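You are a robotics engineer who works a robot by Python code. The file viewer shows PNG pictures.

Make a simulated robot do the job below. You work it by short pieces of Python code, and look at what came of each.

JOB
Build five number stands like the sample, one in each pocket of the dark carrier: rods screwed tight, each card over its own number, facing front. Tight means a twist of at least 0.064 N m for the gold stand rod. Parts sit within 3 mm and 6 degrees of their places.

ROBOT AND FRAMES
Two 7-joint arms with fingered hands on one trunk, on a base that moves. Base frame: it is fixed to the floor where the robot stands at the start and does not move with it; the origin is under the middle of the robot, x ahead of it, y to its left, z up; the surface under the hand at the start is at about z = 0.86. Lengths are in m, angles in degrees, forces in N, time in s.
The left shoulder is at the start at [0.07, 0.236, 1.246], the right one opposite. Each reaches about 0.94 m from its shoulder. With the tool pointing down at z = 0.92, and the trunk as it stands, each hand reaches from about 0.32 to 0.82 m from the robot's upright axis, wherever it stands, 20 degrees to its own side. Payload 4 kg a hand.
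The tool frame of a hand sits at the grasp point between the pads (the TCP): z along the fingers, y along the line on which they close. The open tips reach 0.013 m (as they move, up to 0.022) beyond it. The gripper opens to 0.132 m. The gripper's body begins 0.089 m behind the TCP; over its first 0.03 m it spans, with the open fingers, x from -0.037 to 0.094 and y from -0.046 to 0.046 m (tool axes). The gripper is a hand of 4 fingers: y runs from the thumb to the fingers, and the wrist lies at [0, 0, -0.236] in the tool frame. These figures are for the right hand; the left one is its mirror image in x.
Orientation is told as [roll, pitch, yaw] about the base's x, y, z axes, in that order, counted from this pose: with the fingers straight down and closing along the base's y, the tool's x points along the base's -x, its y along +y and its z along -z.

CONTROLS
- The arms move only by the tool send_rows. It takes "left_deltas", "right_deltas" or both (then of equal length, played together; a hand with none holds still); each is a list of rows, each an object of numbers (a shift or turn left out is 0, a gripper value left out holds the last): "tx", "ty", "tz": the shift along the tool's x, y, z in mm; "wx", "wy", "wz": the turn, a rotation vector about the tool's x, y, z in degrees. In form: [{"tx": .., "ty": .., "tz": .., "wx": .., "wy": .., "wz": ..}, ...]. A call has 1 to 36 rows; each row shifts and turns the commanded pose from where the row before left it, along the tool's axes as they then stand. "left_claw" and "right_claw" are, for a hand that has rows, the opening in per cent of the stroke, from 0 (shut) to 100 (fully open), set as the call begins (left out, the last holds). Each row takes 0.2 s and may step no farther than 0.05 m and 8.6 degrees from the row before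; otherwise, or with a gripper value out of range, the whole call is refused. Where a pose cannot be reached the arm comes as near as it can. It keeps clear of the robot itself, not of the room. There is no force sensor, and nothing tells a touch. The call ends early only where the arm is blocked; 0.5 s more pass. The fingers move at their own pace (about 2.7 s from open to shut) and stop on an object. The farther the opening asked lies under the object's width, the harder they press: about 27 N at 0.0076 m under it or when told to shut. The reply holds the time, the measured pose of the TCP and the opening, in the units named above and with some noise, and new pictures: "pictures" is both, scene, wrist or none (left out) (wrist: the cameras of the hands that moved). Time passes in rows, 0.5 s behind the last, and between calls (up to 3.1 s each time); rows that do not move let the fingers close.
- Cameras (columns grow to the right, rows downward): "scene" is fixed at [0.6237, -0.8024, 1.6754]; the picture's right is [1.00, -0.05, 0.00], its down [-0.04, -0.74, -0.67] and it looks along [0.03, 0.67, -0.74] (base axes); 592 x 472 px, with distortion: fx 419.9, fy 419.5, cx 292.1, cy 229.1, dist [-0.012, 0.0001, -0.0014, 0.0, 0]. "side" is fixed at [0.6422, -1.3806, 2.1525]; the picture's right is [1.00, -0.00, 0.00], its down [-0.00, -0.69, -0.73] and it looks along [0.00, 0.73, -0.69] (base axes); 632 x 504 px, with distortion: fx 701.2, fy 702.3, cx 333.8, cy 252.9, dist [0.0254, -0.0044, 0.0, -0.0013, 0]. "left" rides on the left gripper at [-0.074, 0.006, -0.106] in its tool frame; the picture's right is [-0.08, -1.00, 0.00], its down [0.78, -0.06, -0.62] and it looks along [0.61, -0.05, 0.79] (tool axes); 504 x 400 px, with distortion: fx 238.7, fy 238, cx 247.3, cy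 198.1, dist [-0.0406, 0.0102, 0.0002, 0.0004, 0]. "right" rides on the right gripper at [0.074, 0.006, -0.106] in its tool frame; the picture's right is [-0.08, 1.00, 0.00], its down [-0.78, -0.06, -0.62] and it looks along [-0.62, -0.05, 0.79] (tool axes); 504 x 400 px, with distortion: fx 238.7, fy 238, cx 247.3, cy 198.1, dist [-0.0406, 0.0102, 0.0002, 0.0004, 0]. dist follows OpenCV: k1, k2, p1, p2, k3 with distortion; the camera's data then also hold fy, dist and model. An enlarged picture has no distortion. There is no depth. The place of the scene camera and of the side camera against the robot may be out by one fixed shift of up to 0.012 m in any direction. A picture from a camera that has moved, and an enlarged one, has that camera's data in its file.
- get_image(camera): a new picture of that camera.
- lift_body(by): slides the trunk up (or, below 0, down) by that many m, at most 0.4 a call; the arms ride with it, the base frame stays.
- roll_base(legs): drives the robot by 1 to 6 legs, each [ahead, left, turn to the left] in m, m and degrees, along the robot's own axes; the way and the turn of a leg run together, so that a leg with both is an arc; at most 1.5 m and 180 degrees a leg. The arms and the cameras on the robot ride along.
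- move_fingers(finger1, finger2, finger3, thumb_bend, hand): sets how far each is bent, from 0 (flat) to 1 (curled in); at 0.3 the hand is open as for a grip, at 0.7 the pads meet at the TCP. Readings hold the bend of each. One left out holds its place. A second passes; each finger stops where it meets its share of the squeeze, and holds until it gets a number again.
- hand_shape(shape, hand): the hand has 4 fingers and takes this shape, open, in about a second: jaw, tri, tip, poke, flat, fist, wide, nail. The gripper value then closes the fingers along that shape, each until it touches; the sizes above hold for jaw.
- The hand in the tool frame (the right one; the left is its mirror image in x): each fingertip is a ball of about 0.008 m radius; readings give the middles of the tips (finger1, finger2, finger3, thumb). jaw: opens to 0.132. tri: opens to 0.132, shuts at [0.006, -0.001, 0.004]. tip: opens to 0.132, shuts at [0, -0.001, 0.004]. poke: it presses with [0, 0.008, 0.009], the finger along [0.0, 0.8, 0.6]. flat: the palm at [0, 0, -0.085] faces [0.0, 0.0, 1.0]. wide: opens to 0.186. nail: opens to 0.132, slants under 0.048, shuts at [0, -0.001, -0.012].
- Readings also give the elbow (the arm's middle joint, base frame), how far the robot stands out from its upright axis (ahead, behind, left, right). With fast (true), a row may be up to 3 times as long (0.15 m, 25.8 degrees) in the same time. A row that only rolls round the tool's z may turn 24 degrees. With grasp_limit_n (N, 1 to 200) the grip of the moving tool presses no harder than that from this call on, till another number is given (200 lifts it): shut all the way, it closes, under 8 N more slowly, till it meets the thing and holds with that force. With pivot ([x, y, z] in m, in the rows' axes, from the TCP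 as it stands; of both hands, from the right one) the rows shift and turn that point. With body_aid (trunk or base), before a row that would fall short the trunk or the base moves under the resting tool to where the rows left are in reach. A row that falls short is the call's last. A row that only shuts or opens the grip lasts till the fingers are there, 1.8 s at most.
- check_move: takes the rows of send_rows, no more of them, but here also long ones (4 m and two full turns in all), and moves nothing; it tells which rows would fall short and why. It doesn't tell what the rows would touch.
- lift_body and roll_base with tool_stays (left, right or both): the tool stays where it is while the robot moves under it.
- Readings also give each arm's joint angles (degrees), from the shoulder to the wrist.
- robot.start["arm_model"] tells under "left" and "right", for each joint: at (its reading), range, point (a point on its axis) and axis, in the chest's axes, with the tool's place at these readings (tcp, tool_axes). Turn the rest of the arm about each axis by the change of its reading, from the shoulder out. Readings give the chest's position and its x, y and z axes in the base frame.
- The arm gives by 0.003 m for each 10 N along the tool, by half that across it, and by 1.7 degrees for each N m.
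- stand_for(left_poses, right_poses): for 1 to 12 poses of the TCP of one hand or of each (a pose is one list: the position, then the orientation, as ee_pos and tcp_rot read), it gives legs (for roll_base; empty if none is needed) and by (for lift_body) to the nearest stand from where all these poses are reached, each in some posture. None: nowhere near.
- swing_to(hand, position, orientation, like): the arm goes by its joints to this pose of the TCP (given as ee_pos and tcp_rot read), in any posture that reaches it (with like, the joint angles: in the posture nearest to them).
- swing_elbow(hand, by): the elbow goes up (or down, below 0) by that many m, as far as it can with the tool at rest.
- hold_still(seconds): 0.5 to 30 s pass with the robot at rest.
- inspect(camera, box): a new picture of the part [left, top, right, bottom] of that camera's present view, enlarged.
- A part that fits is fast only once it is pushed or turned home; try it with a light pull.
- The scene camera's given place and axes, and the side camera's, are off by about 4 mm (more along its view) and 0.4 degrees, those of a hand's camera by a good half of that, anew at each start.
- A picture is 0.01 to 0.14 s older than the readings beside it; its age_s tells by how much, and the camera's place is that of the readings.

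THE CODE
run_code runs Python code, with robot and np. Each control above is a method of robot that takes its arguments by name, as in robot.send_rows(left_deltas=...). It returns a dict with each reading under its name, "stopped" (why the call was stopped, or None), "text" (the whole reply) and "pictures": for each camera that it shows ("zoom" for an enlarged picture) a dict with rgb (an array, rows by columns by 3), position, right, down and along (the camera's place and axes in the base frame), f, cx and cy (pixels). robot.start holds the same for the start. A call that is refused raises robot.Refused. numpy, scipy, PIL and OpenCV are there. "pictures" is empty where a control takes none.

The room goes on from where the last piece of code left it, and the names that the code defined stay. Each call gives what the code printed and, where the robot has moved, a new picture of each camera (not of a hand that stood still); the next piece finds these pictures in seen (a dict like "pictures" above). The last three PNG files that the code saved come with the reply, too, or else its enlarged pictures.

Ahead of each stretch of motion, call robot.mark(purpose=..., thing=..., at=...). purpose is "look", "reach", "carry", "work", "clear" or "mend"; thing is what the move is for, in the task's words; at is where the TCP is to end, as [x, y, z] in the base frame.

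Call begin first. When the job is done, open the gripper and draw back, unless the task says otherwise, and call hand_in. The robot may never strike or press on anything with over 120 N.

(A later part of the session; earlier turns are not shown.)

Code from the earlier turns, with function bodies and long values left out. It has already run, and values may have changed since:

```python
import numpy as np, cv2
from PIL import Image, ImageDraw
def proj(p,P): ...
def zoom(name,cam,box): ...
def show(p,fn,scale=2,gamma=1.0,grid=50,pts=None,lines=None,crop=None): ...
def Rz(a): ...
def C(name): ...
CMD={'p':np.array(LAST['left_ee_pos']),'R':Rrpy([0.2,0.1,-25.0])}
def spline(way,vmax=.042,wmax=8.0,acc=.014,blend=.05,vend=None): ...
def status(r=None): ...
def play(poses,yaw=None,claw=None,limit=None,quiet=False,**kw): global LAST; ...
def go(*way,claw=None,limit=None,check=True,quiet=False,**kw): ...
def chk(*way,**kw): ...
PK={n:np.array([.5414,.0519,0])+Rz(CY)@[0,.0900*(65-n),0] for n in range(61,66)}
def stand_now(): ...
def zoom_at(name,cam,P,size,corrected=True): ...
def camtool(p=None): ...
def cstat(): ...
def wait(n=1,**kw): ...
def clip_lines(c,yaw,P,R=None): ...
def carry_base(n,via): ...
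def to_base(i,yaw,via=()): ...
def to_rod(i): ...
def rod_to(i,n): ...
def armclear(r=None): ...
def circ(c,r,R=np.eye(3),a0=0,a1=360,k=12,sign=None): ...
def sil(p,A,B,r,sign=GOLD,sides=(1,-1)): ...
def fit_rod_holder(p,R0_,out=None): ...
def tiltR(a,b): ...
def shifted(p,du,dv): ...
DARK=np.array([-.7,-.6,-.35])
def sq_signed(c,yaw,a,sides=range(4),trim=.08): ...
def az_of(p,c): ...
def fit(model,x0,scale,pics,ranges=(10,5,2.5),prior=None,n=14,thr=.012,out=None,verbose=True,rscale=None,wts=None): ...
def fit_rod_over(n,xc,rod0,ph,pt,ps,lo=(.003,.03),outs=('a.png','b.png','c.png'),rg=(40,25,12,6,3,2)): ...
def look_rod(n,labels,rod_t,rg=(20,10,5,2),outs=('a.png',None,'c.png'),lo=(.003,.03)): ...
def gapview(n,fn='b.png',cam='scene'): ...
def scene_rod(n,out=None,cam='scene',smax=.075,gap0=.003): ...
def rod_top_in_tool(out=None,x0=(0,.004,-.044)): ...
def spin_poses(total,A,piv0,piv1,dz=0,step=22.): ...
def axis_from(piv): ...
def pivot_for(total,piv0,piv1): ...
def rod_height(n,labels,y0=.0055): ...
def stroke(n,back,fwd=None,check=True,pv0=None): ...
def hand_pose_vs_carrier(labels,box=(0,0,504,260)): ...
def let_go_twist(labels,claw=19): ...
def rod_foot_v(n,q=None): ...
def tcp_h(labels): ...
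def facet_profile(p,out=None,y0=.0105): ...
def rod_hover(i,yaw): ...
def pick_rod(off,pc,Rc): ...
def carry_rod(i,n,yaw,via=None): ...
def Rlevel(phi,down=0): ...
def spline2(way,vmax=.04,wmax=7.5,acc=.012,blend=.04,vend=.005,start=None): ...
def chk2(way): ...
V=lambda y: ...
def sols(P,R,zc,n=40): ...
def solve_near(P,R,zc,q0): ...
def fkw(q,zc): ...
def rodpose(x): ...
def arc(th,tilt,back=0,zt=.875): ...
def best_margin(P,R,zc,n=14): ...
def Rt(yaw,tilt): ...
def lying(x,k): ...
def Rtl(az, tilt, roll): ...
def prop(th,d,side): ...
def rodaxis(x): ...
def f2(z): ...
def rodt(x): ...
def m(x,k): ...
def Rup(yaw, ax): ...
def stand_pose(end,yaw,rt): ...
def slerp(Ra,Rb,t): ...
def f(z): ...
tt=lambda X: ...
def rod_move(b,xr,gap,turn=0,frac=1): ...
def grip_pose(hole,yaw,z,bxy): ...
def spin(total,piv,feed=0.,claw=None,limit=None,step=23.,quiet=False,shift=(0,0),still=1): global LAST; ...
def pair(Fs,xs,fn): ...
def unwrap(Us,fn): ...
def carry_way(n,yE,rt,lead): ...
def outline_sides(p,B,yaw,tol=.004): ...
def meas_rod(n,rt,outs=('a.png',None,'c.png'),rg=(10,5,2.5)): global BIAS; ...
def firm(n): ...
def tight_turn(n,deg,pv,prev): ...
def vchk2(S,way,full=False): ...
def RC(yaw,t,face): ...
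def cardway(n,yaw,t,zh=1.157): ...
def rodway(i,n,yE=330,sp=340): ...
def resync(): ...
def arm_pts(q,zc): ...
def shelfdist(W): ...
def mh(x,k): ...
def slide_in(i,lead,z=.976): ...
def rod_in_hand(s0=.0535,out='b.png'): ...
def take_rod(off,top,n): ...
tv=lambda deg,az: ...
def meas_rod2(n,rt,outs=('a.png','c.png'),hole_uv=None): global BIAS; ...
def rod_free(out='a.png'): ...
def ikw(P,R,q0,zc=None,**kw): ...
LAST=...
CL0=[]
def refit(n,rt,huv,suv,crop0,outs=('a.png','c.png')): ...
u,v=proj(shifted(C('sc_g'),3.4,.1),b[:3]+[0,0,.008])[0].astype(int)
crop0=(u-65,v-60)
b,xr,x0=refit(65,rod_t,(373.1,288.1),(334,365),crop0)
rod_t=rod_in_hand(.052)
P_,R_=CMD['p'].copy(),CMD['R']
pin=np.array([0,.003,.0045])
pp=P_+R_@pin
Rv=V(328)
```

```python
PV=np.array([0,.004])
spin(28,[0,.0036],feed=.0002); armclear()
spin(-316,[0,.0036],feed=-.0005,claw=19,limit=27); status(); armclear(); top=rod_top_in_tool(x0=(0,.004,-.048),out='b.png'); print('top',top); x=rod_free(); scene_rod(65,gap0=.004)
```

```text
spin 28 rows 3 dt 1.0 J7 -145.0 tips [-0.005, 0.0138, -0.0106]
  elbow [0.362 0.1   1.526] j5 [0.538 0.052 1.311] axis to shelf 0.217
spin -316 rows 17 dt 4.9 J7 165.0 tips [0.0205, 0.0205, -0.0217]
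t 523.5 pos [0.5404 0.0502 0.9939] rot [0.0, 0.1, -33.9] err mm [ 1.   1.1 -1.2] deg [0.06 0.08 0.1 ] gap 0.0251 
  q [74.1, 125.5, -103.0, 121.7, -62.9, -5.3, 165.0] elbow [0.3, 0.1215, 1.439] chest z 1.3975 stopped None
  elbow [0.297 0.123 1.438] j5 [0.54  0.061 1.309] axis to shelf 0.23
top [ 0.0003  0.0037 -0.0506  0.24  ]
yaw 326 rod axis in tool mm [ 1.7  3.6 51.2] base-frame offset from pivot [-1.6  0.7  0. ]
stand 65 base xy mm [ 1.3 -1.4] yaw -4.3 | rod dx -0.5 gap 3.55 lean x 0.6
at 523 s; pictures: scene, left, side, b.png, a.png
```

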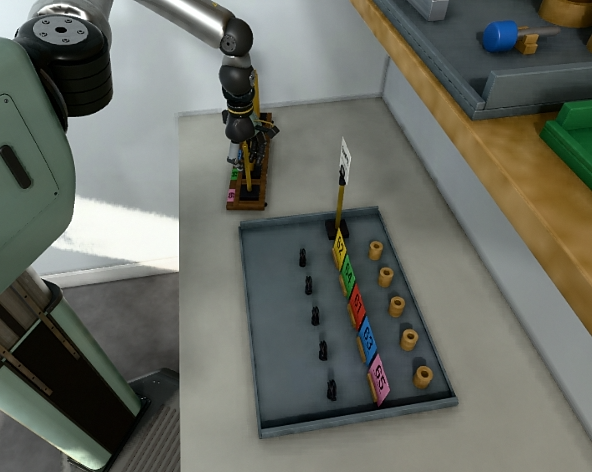

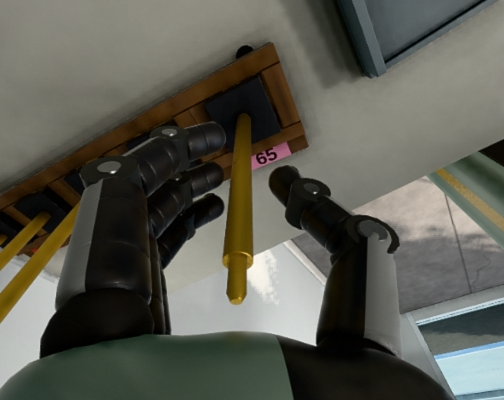

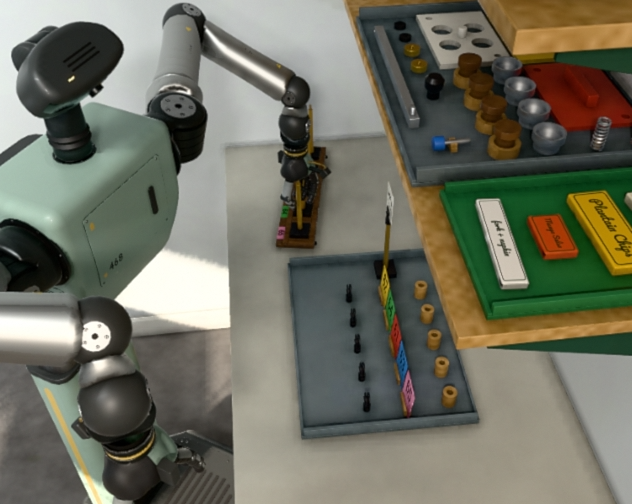

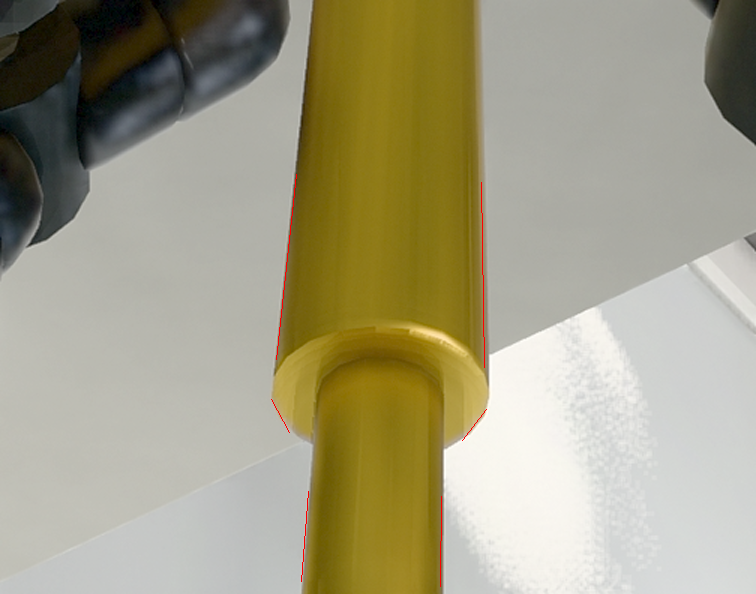

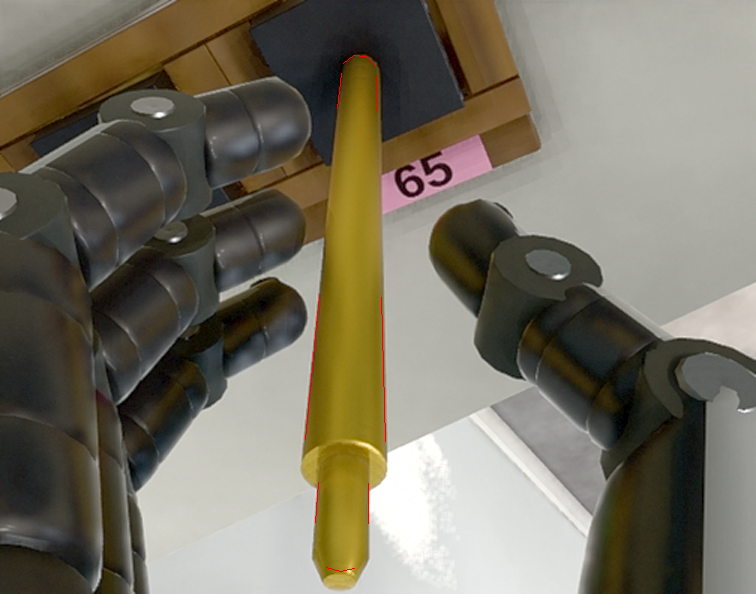

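```python
def centred(): 
    top=rod_top_in_tool(x0=(0,.004,-.049)); print('top',top); return abs(top[0])<.002 and abs(top[1]-.004)<.002
spin(320,PV,feed=.0013,claw=2); armclear(); scene_rod(65,gap0=.003); ok=centred()
if ok:
    spin(-320,PV,feed=-.0005,claw=19); ok=centred()
if ok:
    spin(320,PV,feed=.0013,claw=2); status(); armclear(); scene_rod(65,gap0=.002,out='c.png'); ok=centred()
```

```text
spin 320 rows 17 dt 4.9 J7 -148.5 tips [0.0053, 0.0153, -0.0106]
  elbow [0.368 0.1   1.525] j5 [0.541 0.053 1.308] axis to shelf 0.216
stand 65 base xy mm [ 1.5 -1.4] yaw -4.2 | rod dx -0.46 gap 2.66 lean x 1.13
top [ 0.0009  0.0038 -0.0506 -0.3167]
spin -320 rows 17 dt 4.9 J7 165.0 tips [0.02, 0.0215, -0.0214]
top [ 0.0012  0.0045 -0.0506 -0.0195]
spin 320 rows 17 dt 5.0 J7 -148.5 tips [0.0051, 0.0161, -0.009]
t 538.3 pos [0.5436 0.0486 0.9916] rot [0.3, 0.1, 5.8] err mm [ 1.5  0.2 -1.4] deg [ 0.29  0.13 -0.2 ] gap 0.0049 
  q [38.9, 122.2, -89.2, 122.8, -39.7, -0.3, -148.5] elbow [0.3668, 0.0995, 1.5271] chest z 1.4007 stopped None
  elbow [0.368 0.101 1.524] j5 [0.542 0.05  1.308] axis to shelf 0.215
stand 65 base xy mm [ 1.5 -1.4] yaw -4.2 | rod dx -0.16 gap 2.22 lean x 0.15
top [ 0.001   0.0048 -0.0508  0.17  ]
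at 538 s; pictures: scene, left, side, c.png
```

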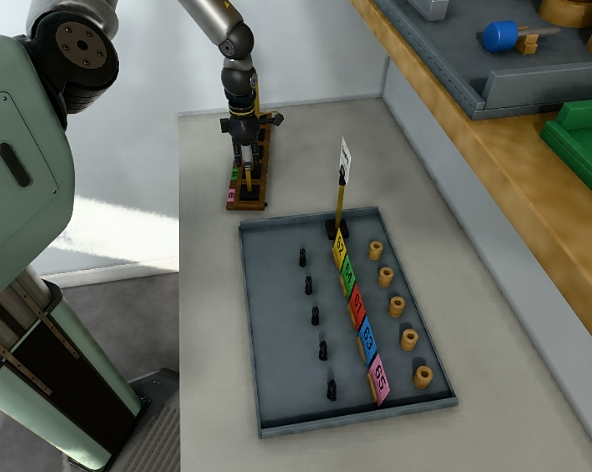

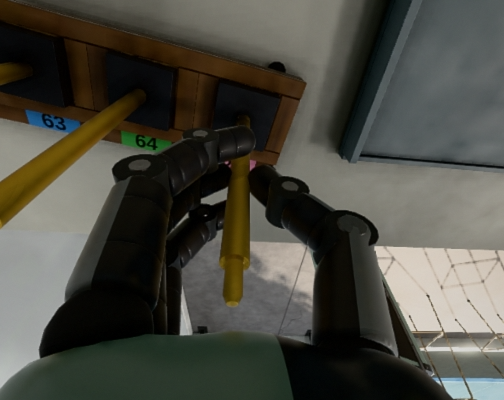

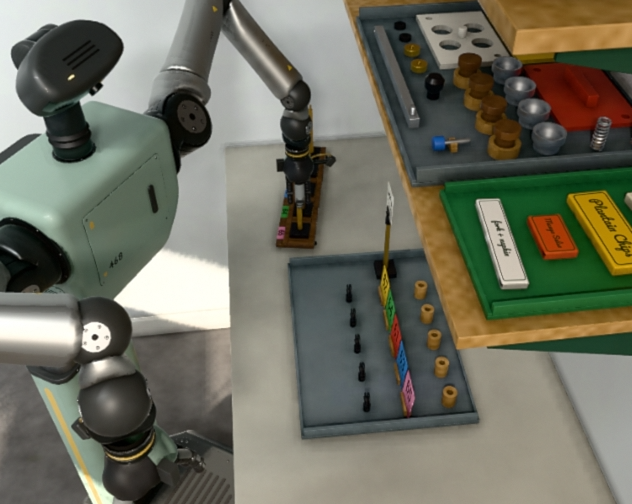

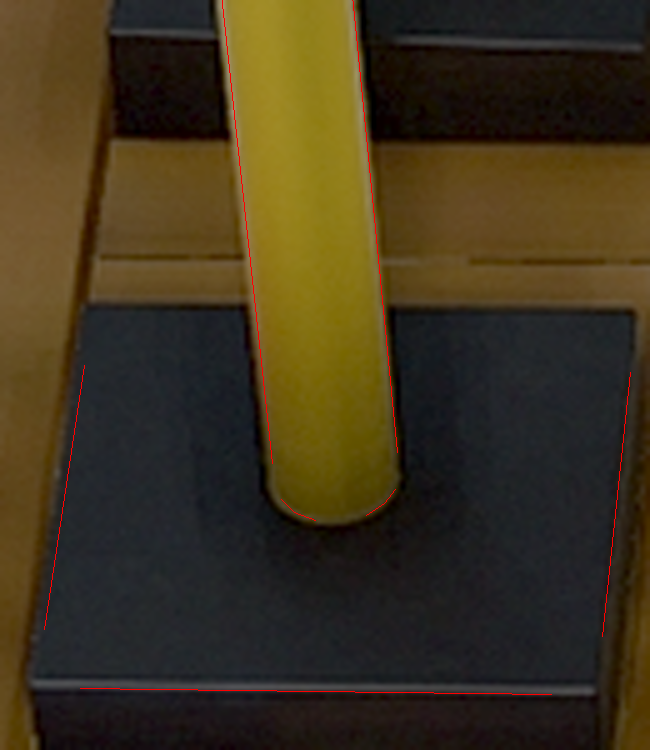

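```python
spin(-320,PV,feed=-.0005,claw=19,shift=(.0007,.0003)); ok=centred()
if ok:
    spin(320,PV,feed=.0013,claw=2); scene_rod(65,gap0=.0015); ok=centred()
if ok:
    spin(-300,PV,feed=-.0005,claw=19); ok=centred()
if ok:
    spin(122,PV,feed=.0008,claw=2); centred()
    prev=firm(65); cur=tight_turn(65,63,[0,.0085],prev); status(); armclear()
```

```text
spin -320 rows 17 dt 4.9 J7 165.0 tips [0.0198, 0.0218, -0.022]
top [-0.001   0.0038 -0.0507  0.0989]
spin 320 rows 17 dt 4.9 J7 -148.3 tips [0.0051, 0.0141, -0.0107]
stand 65 base xy mm [ 0.  -1.1] yaw -5.1 | rod dx 0.81 gap 1.53 lean x 1.72
top [-0.0014  0.0032 -0.0506  0.3052]
spin -300 rows 16 dt 4.6 J7 145.2 tips [0.0199, 0.0211, -0.0227]
top [-0.      0.0036 -0.0506  0.2955]
spin 122 rows 8 dt 3.1 J7 24.2 tips [0.0038, 0.0151, -0.0111]
top [-0.0007  0.0021 -0.0502 -0.9569]
[[-0.023, -0.0069, -0.0012], [0.0006, 0.0167, 0.0066], [0.0237, -0.0056, -0.0012], [0.0005, -0.0061, 0.0016]]
stand 65 base xy mm [-0.8 -0.4] yaw -3.7 | rod dx 0.19 gap 0.8 lean x 0.78
shoulder in tool [ 0.0002  0.0132 -0.0451]
spin 63 rows 7 dt 1.8 J7 -36.6 tips [-0.0079, 0.0175, -0.0063]
stand 65 base xy mm [-0.7  0. ] yaw -4.5 | rod dx 0.52 gap 0.8 lean x 1.23
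[[-0.0236, -0.0079, -0.0011], [-0.0002, 0.0175, 0.0065], [0.023, -0.0067, -0.001], [-0.0001, -0.0063, 0.0025]]
shoulder in tool [-0.0001  0.0125 -0.0441]
t 559.3 pos [0.5473 0.0577 0.9923] rot [0.1, -0.1, 121.1] err mm [-1.2 -0.   1.4] deg [0.03 0.14 0.1 ] gap 0.0 
  q [50.8, 121.9, -94.3, 120.2, -47.3, -0.4, -36.6] elbow [0.3461, 0.1079, 1.4939] chest z 1.4006 stopped None
  elbow [0.346 0.112 1.498] j5 [0.547 0.061 1.307] axis to shelf 0.221
at 559 s; pictures: scene, left, side, a.png, b.png
```

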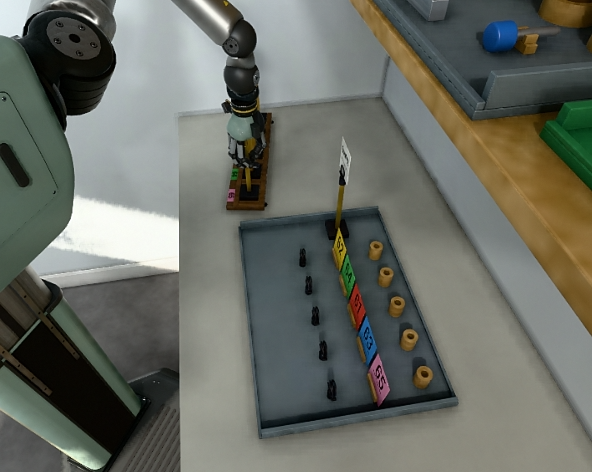

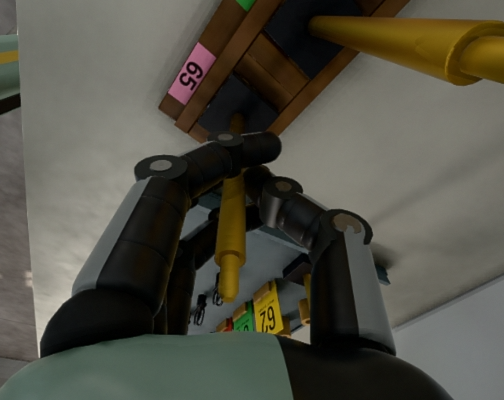

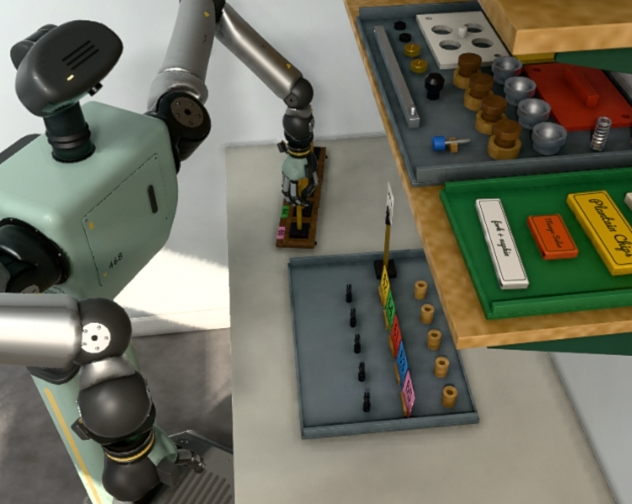

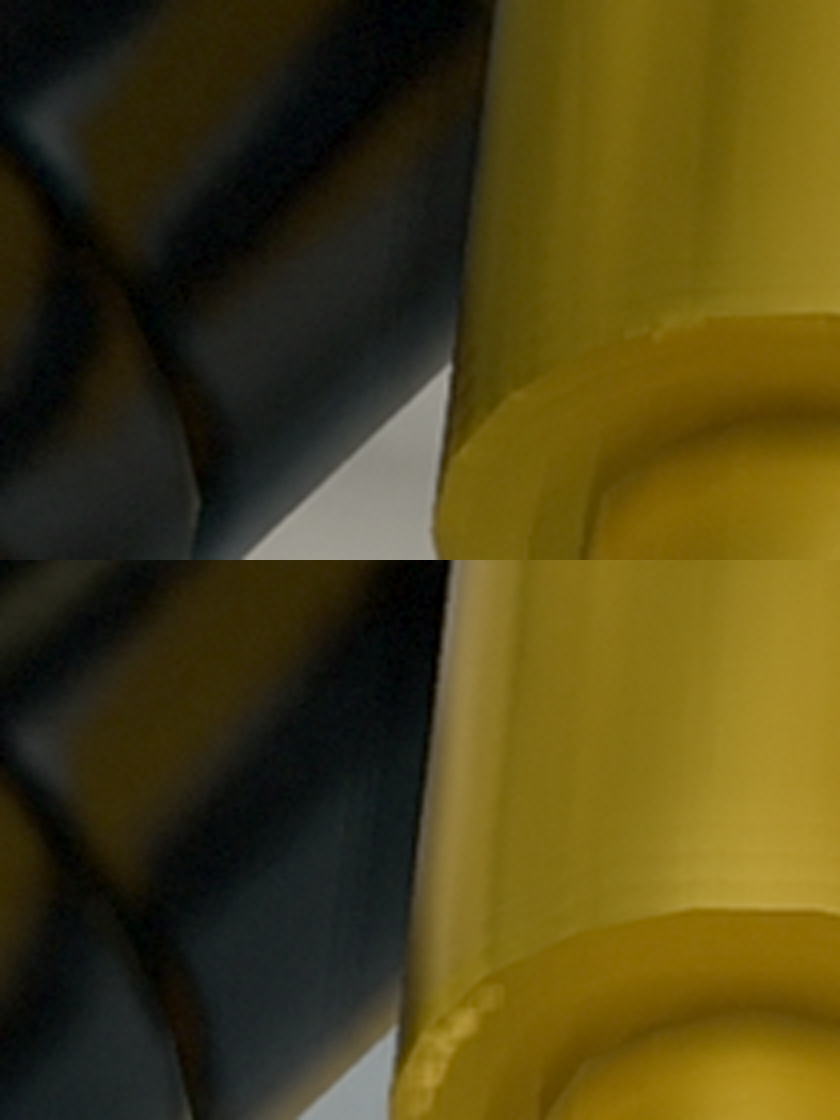

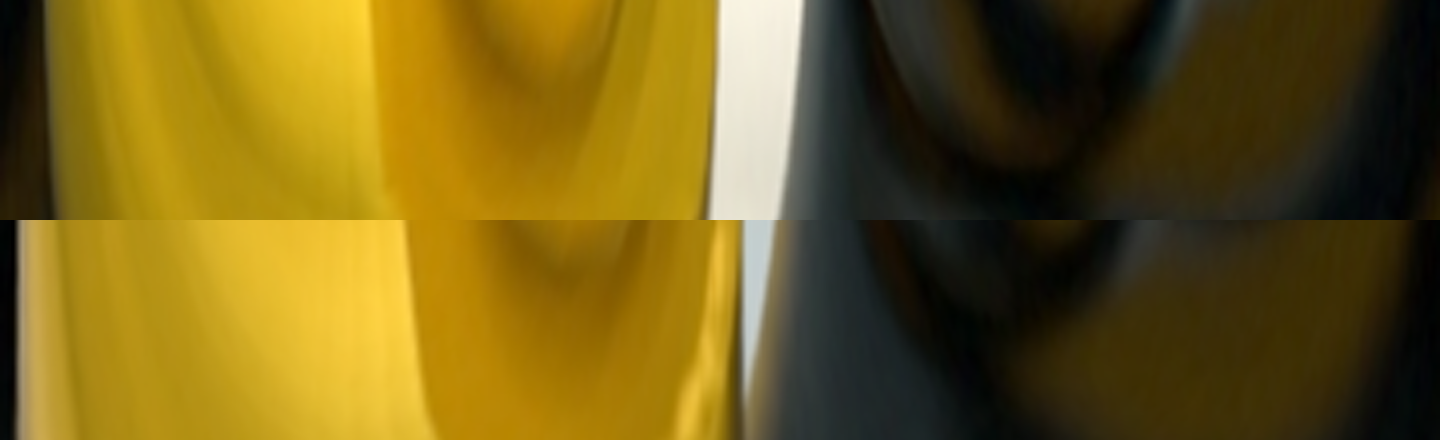

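```python
def shoulder_view(Fs,fn):
    ims=[]
    for F in Fs:
        im=F['rgb'].astype(float); g=((im[...,0]+im[...,1])/2-im[...,2])/(im.sum(2)/3+15)>.5
        w=g.sum(1); v=int(np.argmax(np.convolve(w,np.ones(9)/9,'same')[150:360]))+150; cols=np.where(g[v])[0]; u=int((cols[0]+cols[-1])/2); print(u,v,cols[0],cols[-1])
        cr=F['rgb'][v-75:v+65,u-105:u+105]; ims.append(cv2.resize((255*(cr/255.)**.7).astype(np.uint8),(840,560),interpolation=cv2.INTER_CUBIC))
    Image.fromarray(np.vstack(ims)).save(fn)
shoulder_view([prev[0],cur[0]],'a.png')
```

```text
241 150 93 390
243 152 99 388
at 559 s; pictures: a.png
```

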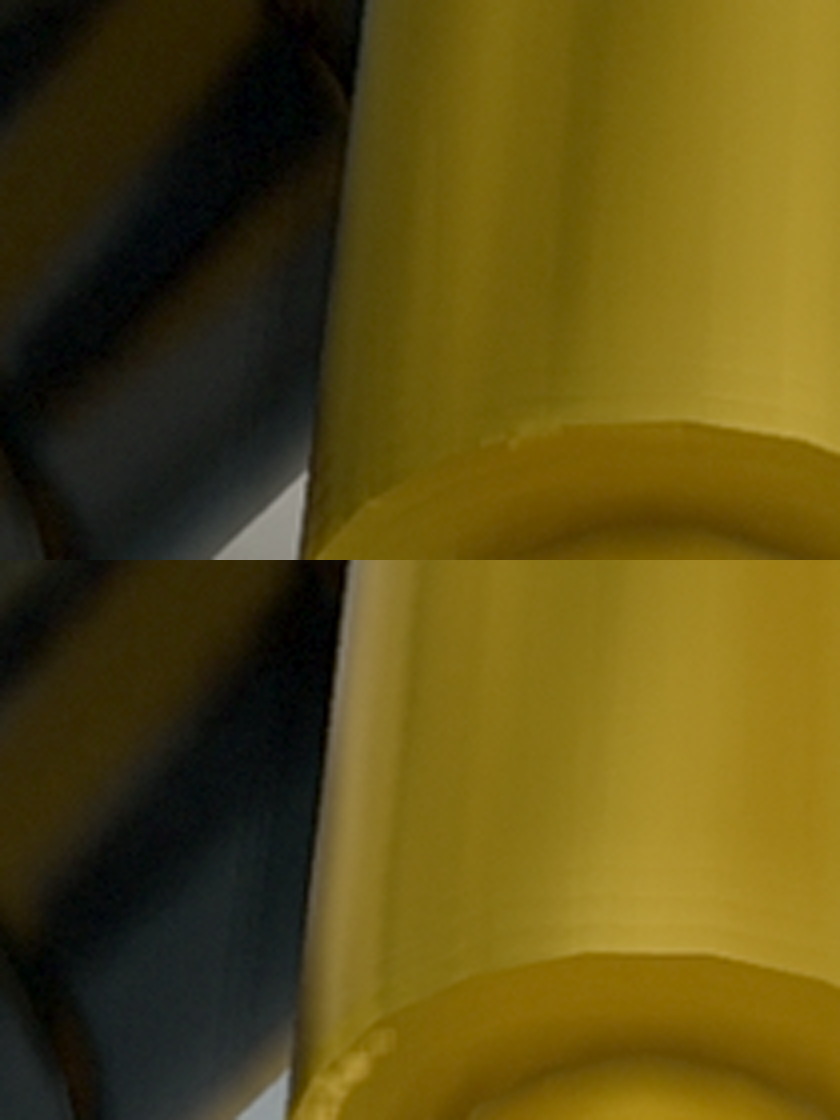

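```python
def shoulder_view(Fs,fn,u=300,v=240):
    Image.fromarray(np.vstack([cv2.resize((255*(F['rgb'][v-75:v+75,u-115:u+115]/255.)**.7).astype(np.uint8),None,fx=4,fy=4,interpolation=cv2.INTER_CUBIC) for F in Fs])).save(fn)
shoulder_view([prev[0],cur[0]],'a.png')
```

```text
at 559 s; pictures: a.png
```

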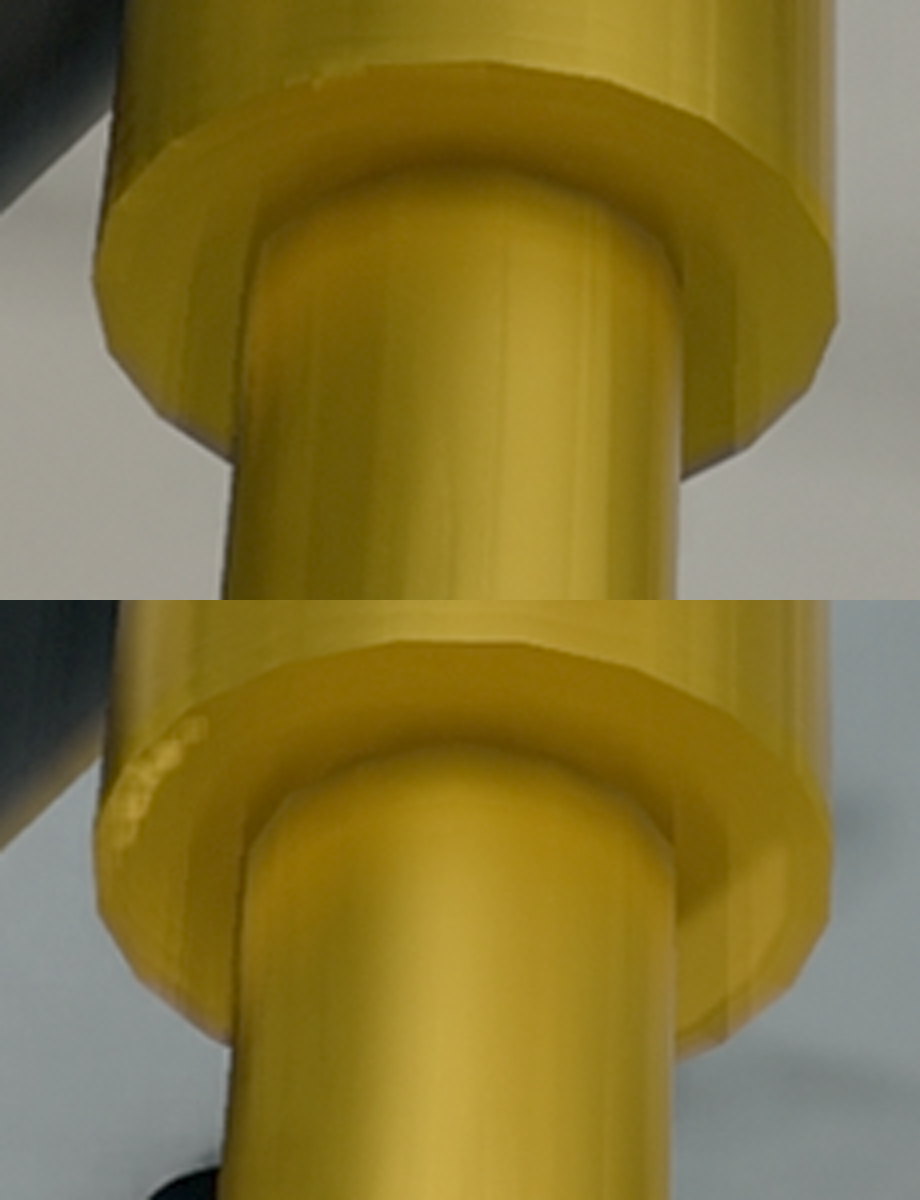

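```python
spin(45,[0,.008],step=10,feed=.0002); scene_rod(65,out='c.png',gap0=.001); print(LAST['left_fingertips'])
F2=zoom('fb','left',[180,220,264,287]); shoulder_view([cur[0],F2],'a.png')
```

```text
spin 45 rows 5 dt 1.5 J7 -80.3 tips [-0.0092, 0.0096, -0.0023]
stand 65 base xy mm [-0.5 -2.1] yaw -4.8 | rod dx 2.65 gap 8.95 lean x 0.8
[[-0.023, -0.0092, -0.0011], [-0.0005, 0.0096, 0.0048], [0.0225, -0.0077, -0.0006], [0.0002, -0.0023, 0.0015]]
at 561 s; pictures: scene, left, side, c.png, a.png
```

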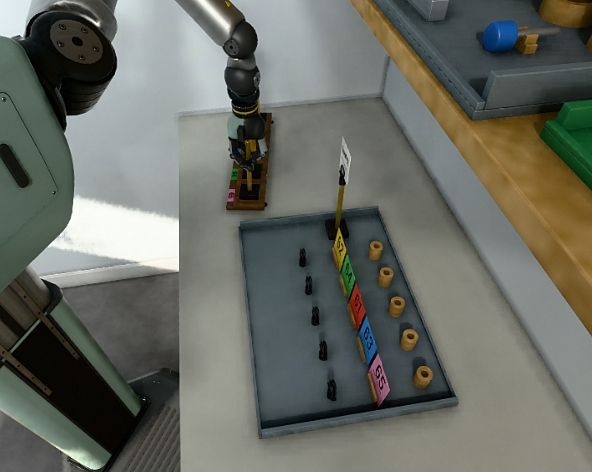

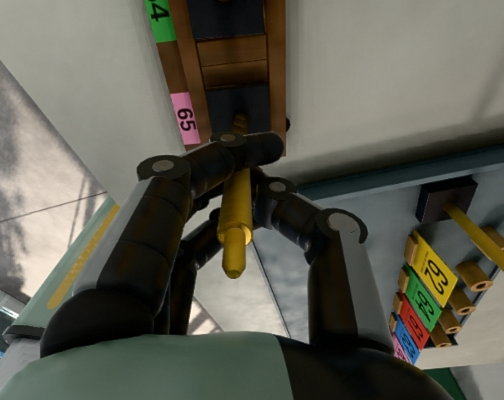

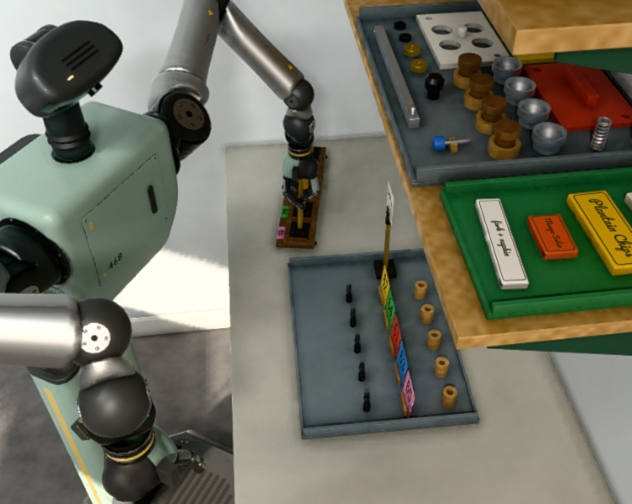

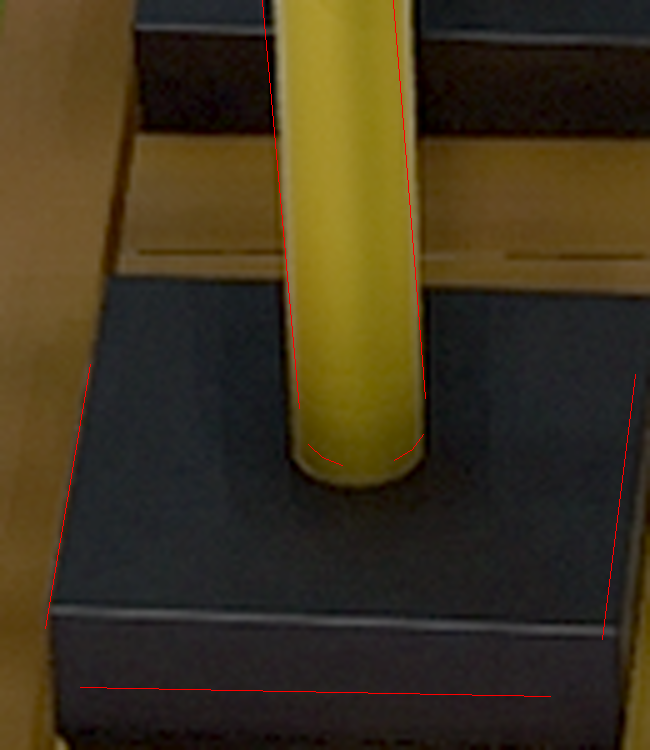

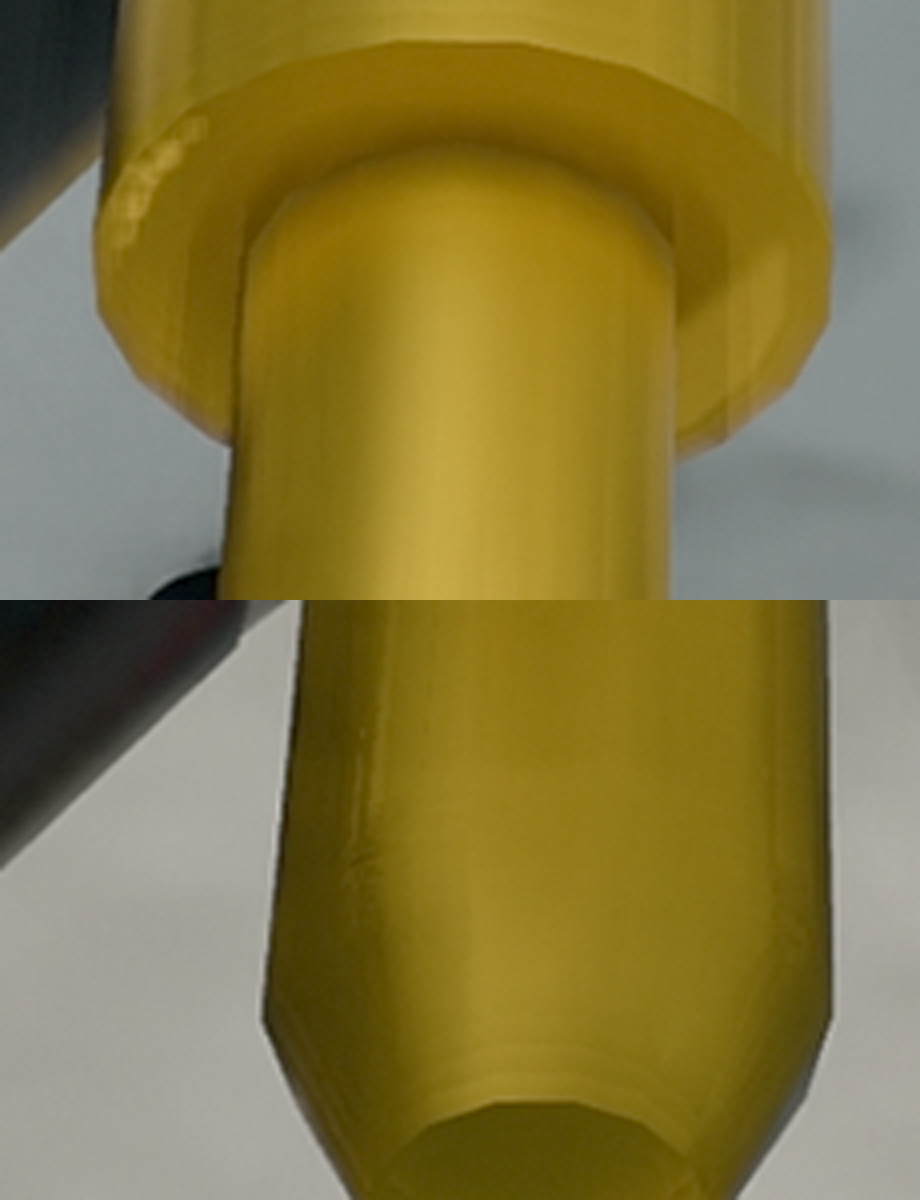

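```python
robot.mark(purpose='clear',thing='gold stand rod',at=[float(v) for v in CMD['p']])
P=CMD['p']+CMD['R']@[0,.006,0]
wait(1,claw=30,quiet=True) if False else None
play([(CMD['p'],CMD['R']),(P,CMD['R'])],claw=30,quiet=True); print(LAST['left_fingertips'])
print('top',rod_top_in_tool(x0=(0,.003,-.049))); scene_rod(65,out='c.png',gap0=.001); status()
```

```text
[[-0.0232, 0.0274, 0.0051], [0.0001, 0.028, 0.005], [0.0226, 0.0278, 0.0047], [0.0004, -0.0292, 0.0034]]
top [ 0.0026  0.003  -0.0506  0.1032]
stand 65 base xy mm [ 1.3 -1.8] yaw -3.4 | rod dx -0.57 gap 0.74 lean x 0.7
t 562.3 pos [0.5465 0.0547 0.991 ] rot [0.0, 0.1, 76.0] err mm [2.9 1.6 0.3] deg [-0.1   0.02  0.  ] gap 0.0391 
  q [46.2, 122.2, -92.9, 121.5, -43.6, -0.6, -80.6] elbow [0.3518, 0.1066, 1.5076] chest z 1.3982 stopped None
at 562 s; pictures: scene, left, side, c.png
```

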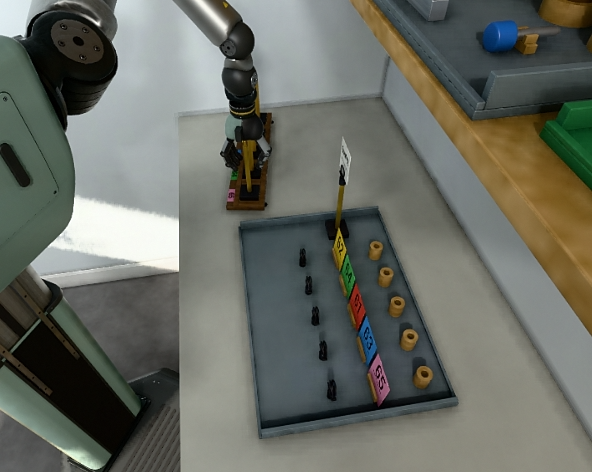

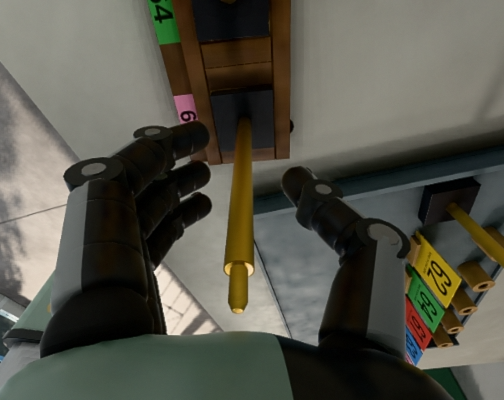

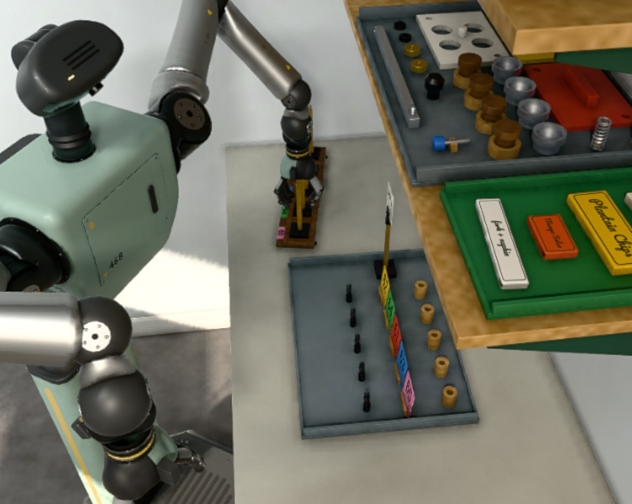

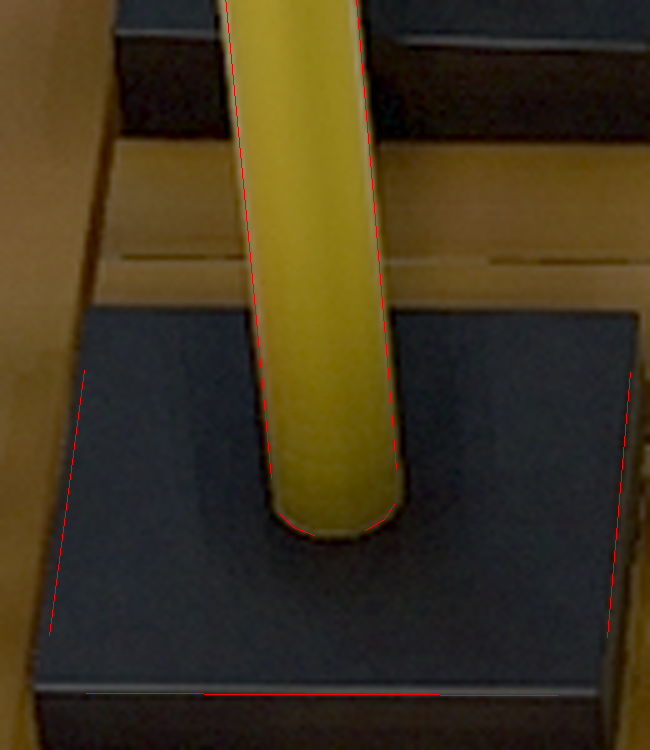

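```python
DK=np.array([-.58,-.58,-.58]); print(DARK)
CP=dict(rs=.008,hs=.021,bl=.0175,bw=.0045,bz=.025)
def clip_edges(p,c,R,P=CP,sock=True,bar=True):
    W=lambda v:np.array(c)+R@np.array(v,float); E=[]
    v=R.T@(np.array(p['position'])-c); az=np.degrees(np.arctan2(v[1],v[0]))
    if sock: E+=sil(p,W([0,0,.002]),W([0,0,.015]),P['rs'],DARK)+circ(c,P['rs'],R@Rz(az),-80,80,5,DARK)
    return E
CLP=[]
ims=[]
for i,p in enumerate(CL0):
    c=np.array([.668+.0083*i,-.19-.0795*i,.8655])
    x=fit(lambda x,k:(p,clip_edges(p,np.array([x[0],x[1],.8655]),Rz(5.8),dict(CP,rs=x[2]))),[c[0],c[1],.008],[.001]*3,[p],ranges=(30,15,6,2),n=8,prior=[.01,.01,.0005])
    print(i+1,x); CLP.append(np.r_[x[:2],.8655])
    show(p,'t.png',scale=1,gamma=.5,grid=0,lines=clip_lines(CLP[-1],5.8,(x[2],.021,.0175,.0045,.004,.0135,.0365,.003,.001))); ims.append(np.array(Image.open('t.png')))
Image.fromarray(np.vstack([np.hstack(ims[:3]),np.hstack(ims[3:]+[ims[0]*0])])).save('a.png')
import os; os.remove('t.png')
```

```text
[-0.7  -0.6  -0.35]
  fit: n [(44, 56)] median px [np.float64(0.35)]
1 [ 0.6715 -0.1893  0.0075]
  fit: n [(39, 56)] median px [np.float64(0.36)]
2 [ 0.6803 -0.2684  0.0082]
  fit: n [(44, 56)] median px [np.float64(0.34)]
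3 [ 0.6884 -0.3479  0.008 ]
  fit: n [(42, 56)] median px [np.float64(0.29)]
4 [ 0.6966 -0.4273  0.0079]
  fit: n [(32, 56)] median px [np.float64(0.25)]
5 [ 0.7047 -0.5065  0.0078]
at 562 s; pictures: a.png
```

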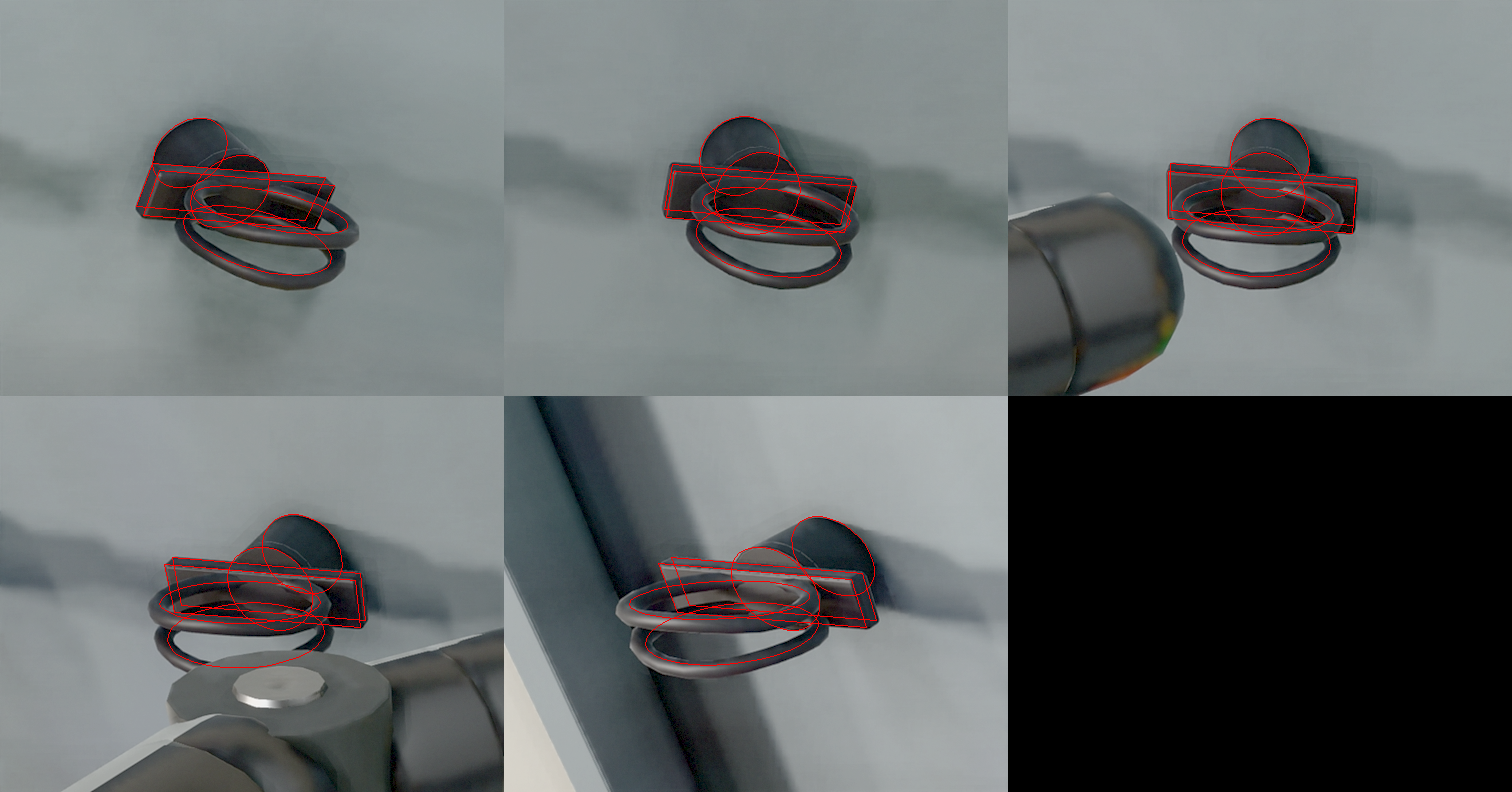

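```python
c0,H0=stand_now()
def simway(way,q=None,every=2,start=None,**kw):
    keep=dict(CMD)
    if start: CMD.update(start)
    poses=spline(way,**kw); CMD.update(keep); q=np.array(LAST['left_joint angles'] if q is None else q); best=9
    for i,(Pp,R) in enumerate(poses):
        q,e=ikw(Pp,R,q); W,_,_=arm_pts(q,c0[2]); best=min(best,shelfdist(W))
        if every and (i%every==0 or i==len(poses)-1): print(Pp.round(3),'elbow',W[3].round(2),round(shelfdist(W),3),q.round(0),round(e,4))
    print('rows',len(poses),'min shelf',round(best,3)); return q
P=CMD['p'].copy(); ex=CMD['R'][:,0]; g=np.r_[CLP[0][:2],.885]-V(96)@[0,.002,0]
w1=[(P+ex*.05+[0,0,.012],78),([.62,-.11,.975],90),([g[0],g[1],.94],96),(g,96)]
q=simway(w1); print(chk(*w1))
k=PK[61]
w2=[([g[0],g[1],.96],96),([.60,-.06,1.06],150),([.555,.06,1.105],190),([k[0],k[1]-.03,1.105],260),([k[0],k[1],1.09],266)]
q=simway(w2,q,start=dict(p=g,R=V(96),yaw=96))
print(chk2([(a[0],V(a[1])) for a in w1+w2]))
```

```text
[0.541 0.041 0.994] elbow [0.35 0.11 1.51] 0.222 [ 46. 122. -91. 124. -45.  -2. -77.] 0.0
[ 0.552 -0.02   0.996] elbow [0.38 0.11 1.49] 0.215 [ 47. 117. -86. 131. -51.  -7. -63.] 0.0
[ 0.598 -0.082  0.982] elbow [0.44 0.1  1.44] 0.198 [ 48. 103. -79. 128. -61. -11. -45.] 0.0
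[ 0.642 -0.143  0.96 ] elbow [0.5  0.08 1.38] 0.196 [ 49.  89. -75. 121. -69. -14. -32.] 0.0
[ 0.673 -0.189  0.916] elbow [0.54 0.04 1.33] 0.209 [ 49.  77. -75. 112. -69. -17. -28.] 0.0
[ 0.674 -0.189  0.885] elbow [0.55 0.03 1.32] 0.219 [ 46.  74. -77. 108. -65. -19. -31.] 0.0
rows 11 min shelf 0.195
(11, 'every row is in reach')
[ 0.674 -0.189  0.899] elbow [0.55 0.04 1.32] 0.215 [ 47.  75. -76. 110. -67. -18. -30.] 0.0
[ 0.667 -0.178  0.966] elbow [0.53 0.06 1.36] 0.195 [ 52.  82. -72. 118. -75. -14. -21.] 0.0
[ 0.645 -0.139  0.998] elbow [0.49 0.08 1.39] 0.18 [ 53.  91. -71. 124. -74. -10.  -6.] 0.0
[ 0.624 -0.101  1.028] elbow [0.45 0.1  1.43] 0.167 [ 53. 101. -71. 129. -73.  -5.   6.] 0.0
[ 0.602 -0.062  1.056] elbow [0.4  0.11 1.46] 0.152 [ 55. 111. -72. 131. -71.  -1.  16.] 0.0
[ 0.583 -0.016  1.077] elbow [0.35 0.11 1.49] 0.145 [ 56. 120. -74. 130. -70.   4.  23.] 0.0
[0.565 0.032 1.095] elbow [0.31 0.11 1.5 ] 0.143 [ 58. 127. -76. 127. -69.   8.  30.] 0.0
[0.556 0.091 1.105] elbow [0.29 0.11 1.51] 0.138 [ 59. 131. -78. 119. -69.  11.  34.] 0.0
[0.558 0.164 1.105] elbow [0.29 0.11 1.51] 0.128 [ 58. 130. -82. 105. -69.  15.  37.] 0.0
[0.561 0.237 1.105] elbow [0.31 0.11 1.5 ] 0.118 [ 58. 126. -84.  88. -70.  19.  40.] 0.0
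[0.563 0.311 1.105] elbow [0.36 0.12 1.48] 0.109 [ 55. 119. -86.  66. -71.  25.  42.] 0.0001
[0.565 0.381 1.102] elbow [0.45 0.1  1.43] 0.114 [ 38. 101. -87.  28. -72.  46.  40.] 0.0
[0.565 0.411 1.09 ] elbow [0.47 0.09 1.38] 0.154 [  26.   92. -100.   15.  -52.   70.   60.] 0.0
rows 25 min shelf 0.106
every row is in reach
at 562 s; pictures: scene, side
```

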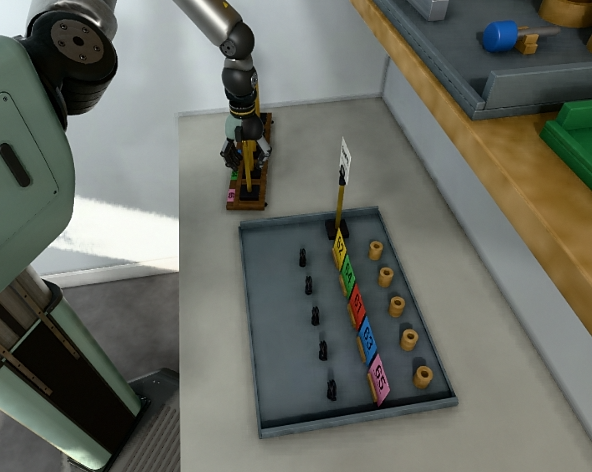

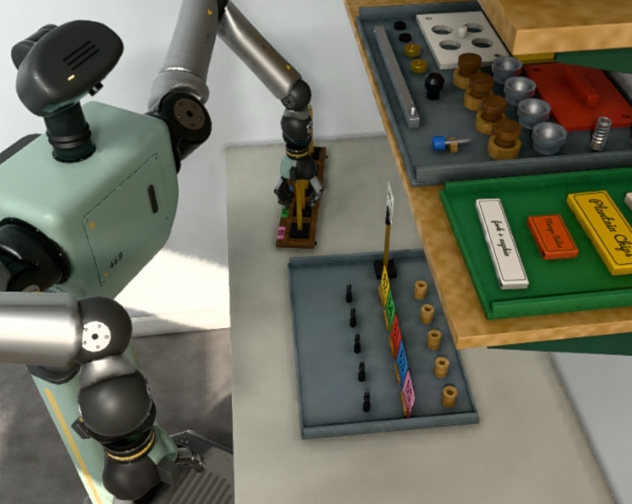

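```python
robot.mark(purpose='reach',thing='black card clip',at=[float(v) for v in g])
g=np.r_[CLP[0][:2],.888]-V(96)@[0,.002,0]-[0,.001,0]
w1=[(P+ex*.05+[0,0,.012],78),([.625,-.115,.975],90),([g[0],g[1],.945],96),(g,96)]
go(*w1,vend=.005); armclear(); cstat()
p=zoom('lw','left',[160,110,330,245]); pc,Rc=camtool(p)
show(p,'a.png',scale=1.8,gamma=.55,grid=0,lines=clip_lines(CLP[0],5.8,(.008,.021,.0175,.0045,.004,.0135,.0365,.003,.001)))
q=zoom_at('sc_g','scene',CLP[0]+[0,0,.03],.1); show(q,'c.png',scale=1.5,gamma=.6,grid=0,lines=clip_lines(CLP[0],5.8,(.008,.021,.0175,.0045,.004,.0135,.0365,.003,.001)))
```

```text
t 564.8 pos [ 0.6742 -0.1902  0.8874] rot [0.3, 0.0, 95.8] err mm [ 0.7 -0.2 -0.6] deg [-0.03  0.3  -0.2 ] gap 0.0391 
  q [45.4, 74.9, -76.0, 108.4, -64.7, -18.9, -31.4] elbow [0.5458, 0.0329, 1.3218] chest z 1.4012 stopped None
  elbow [0.549 0.035 1.322] j5 [ 0.695 -0.173  1.199] axis to shelf 0.216
  cam-derived tcp [ 0.6732 -0.1918  0.8884] err mm [-0.4 -1.8  0.4] deg [-0.23  0.26 -0.11]
at 565 s; pictures: scene, left, side, a.png, c.png
```

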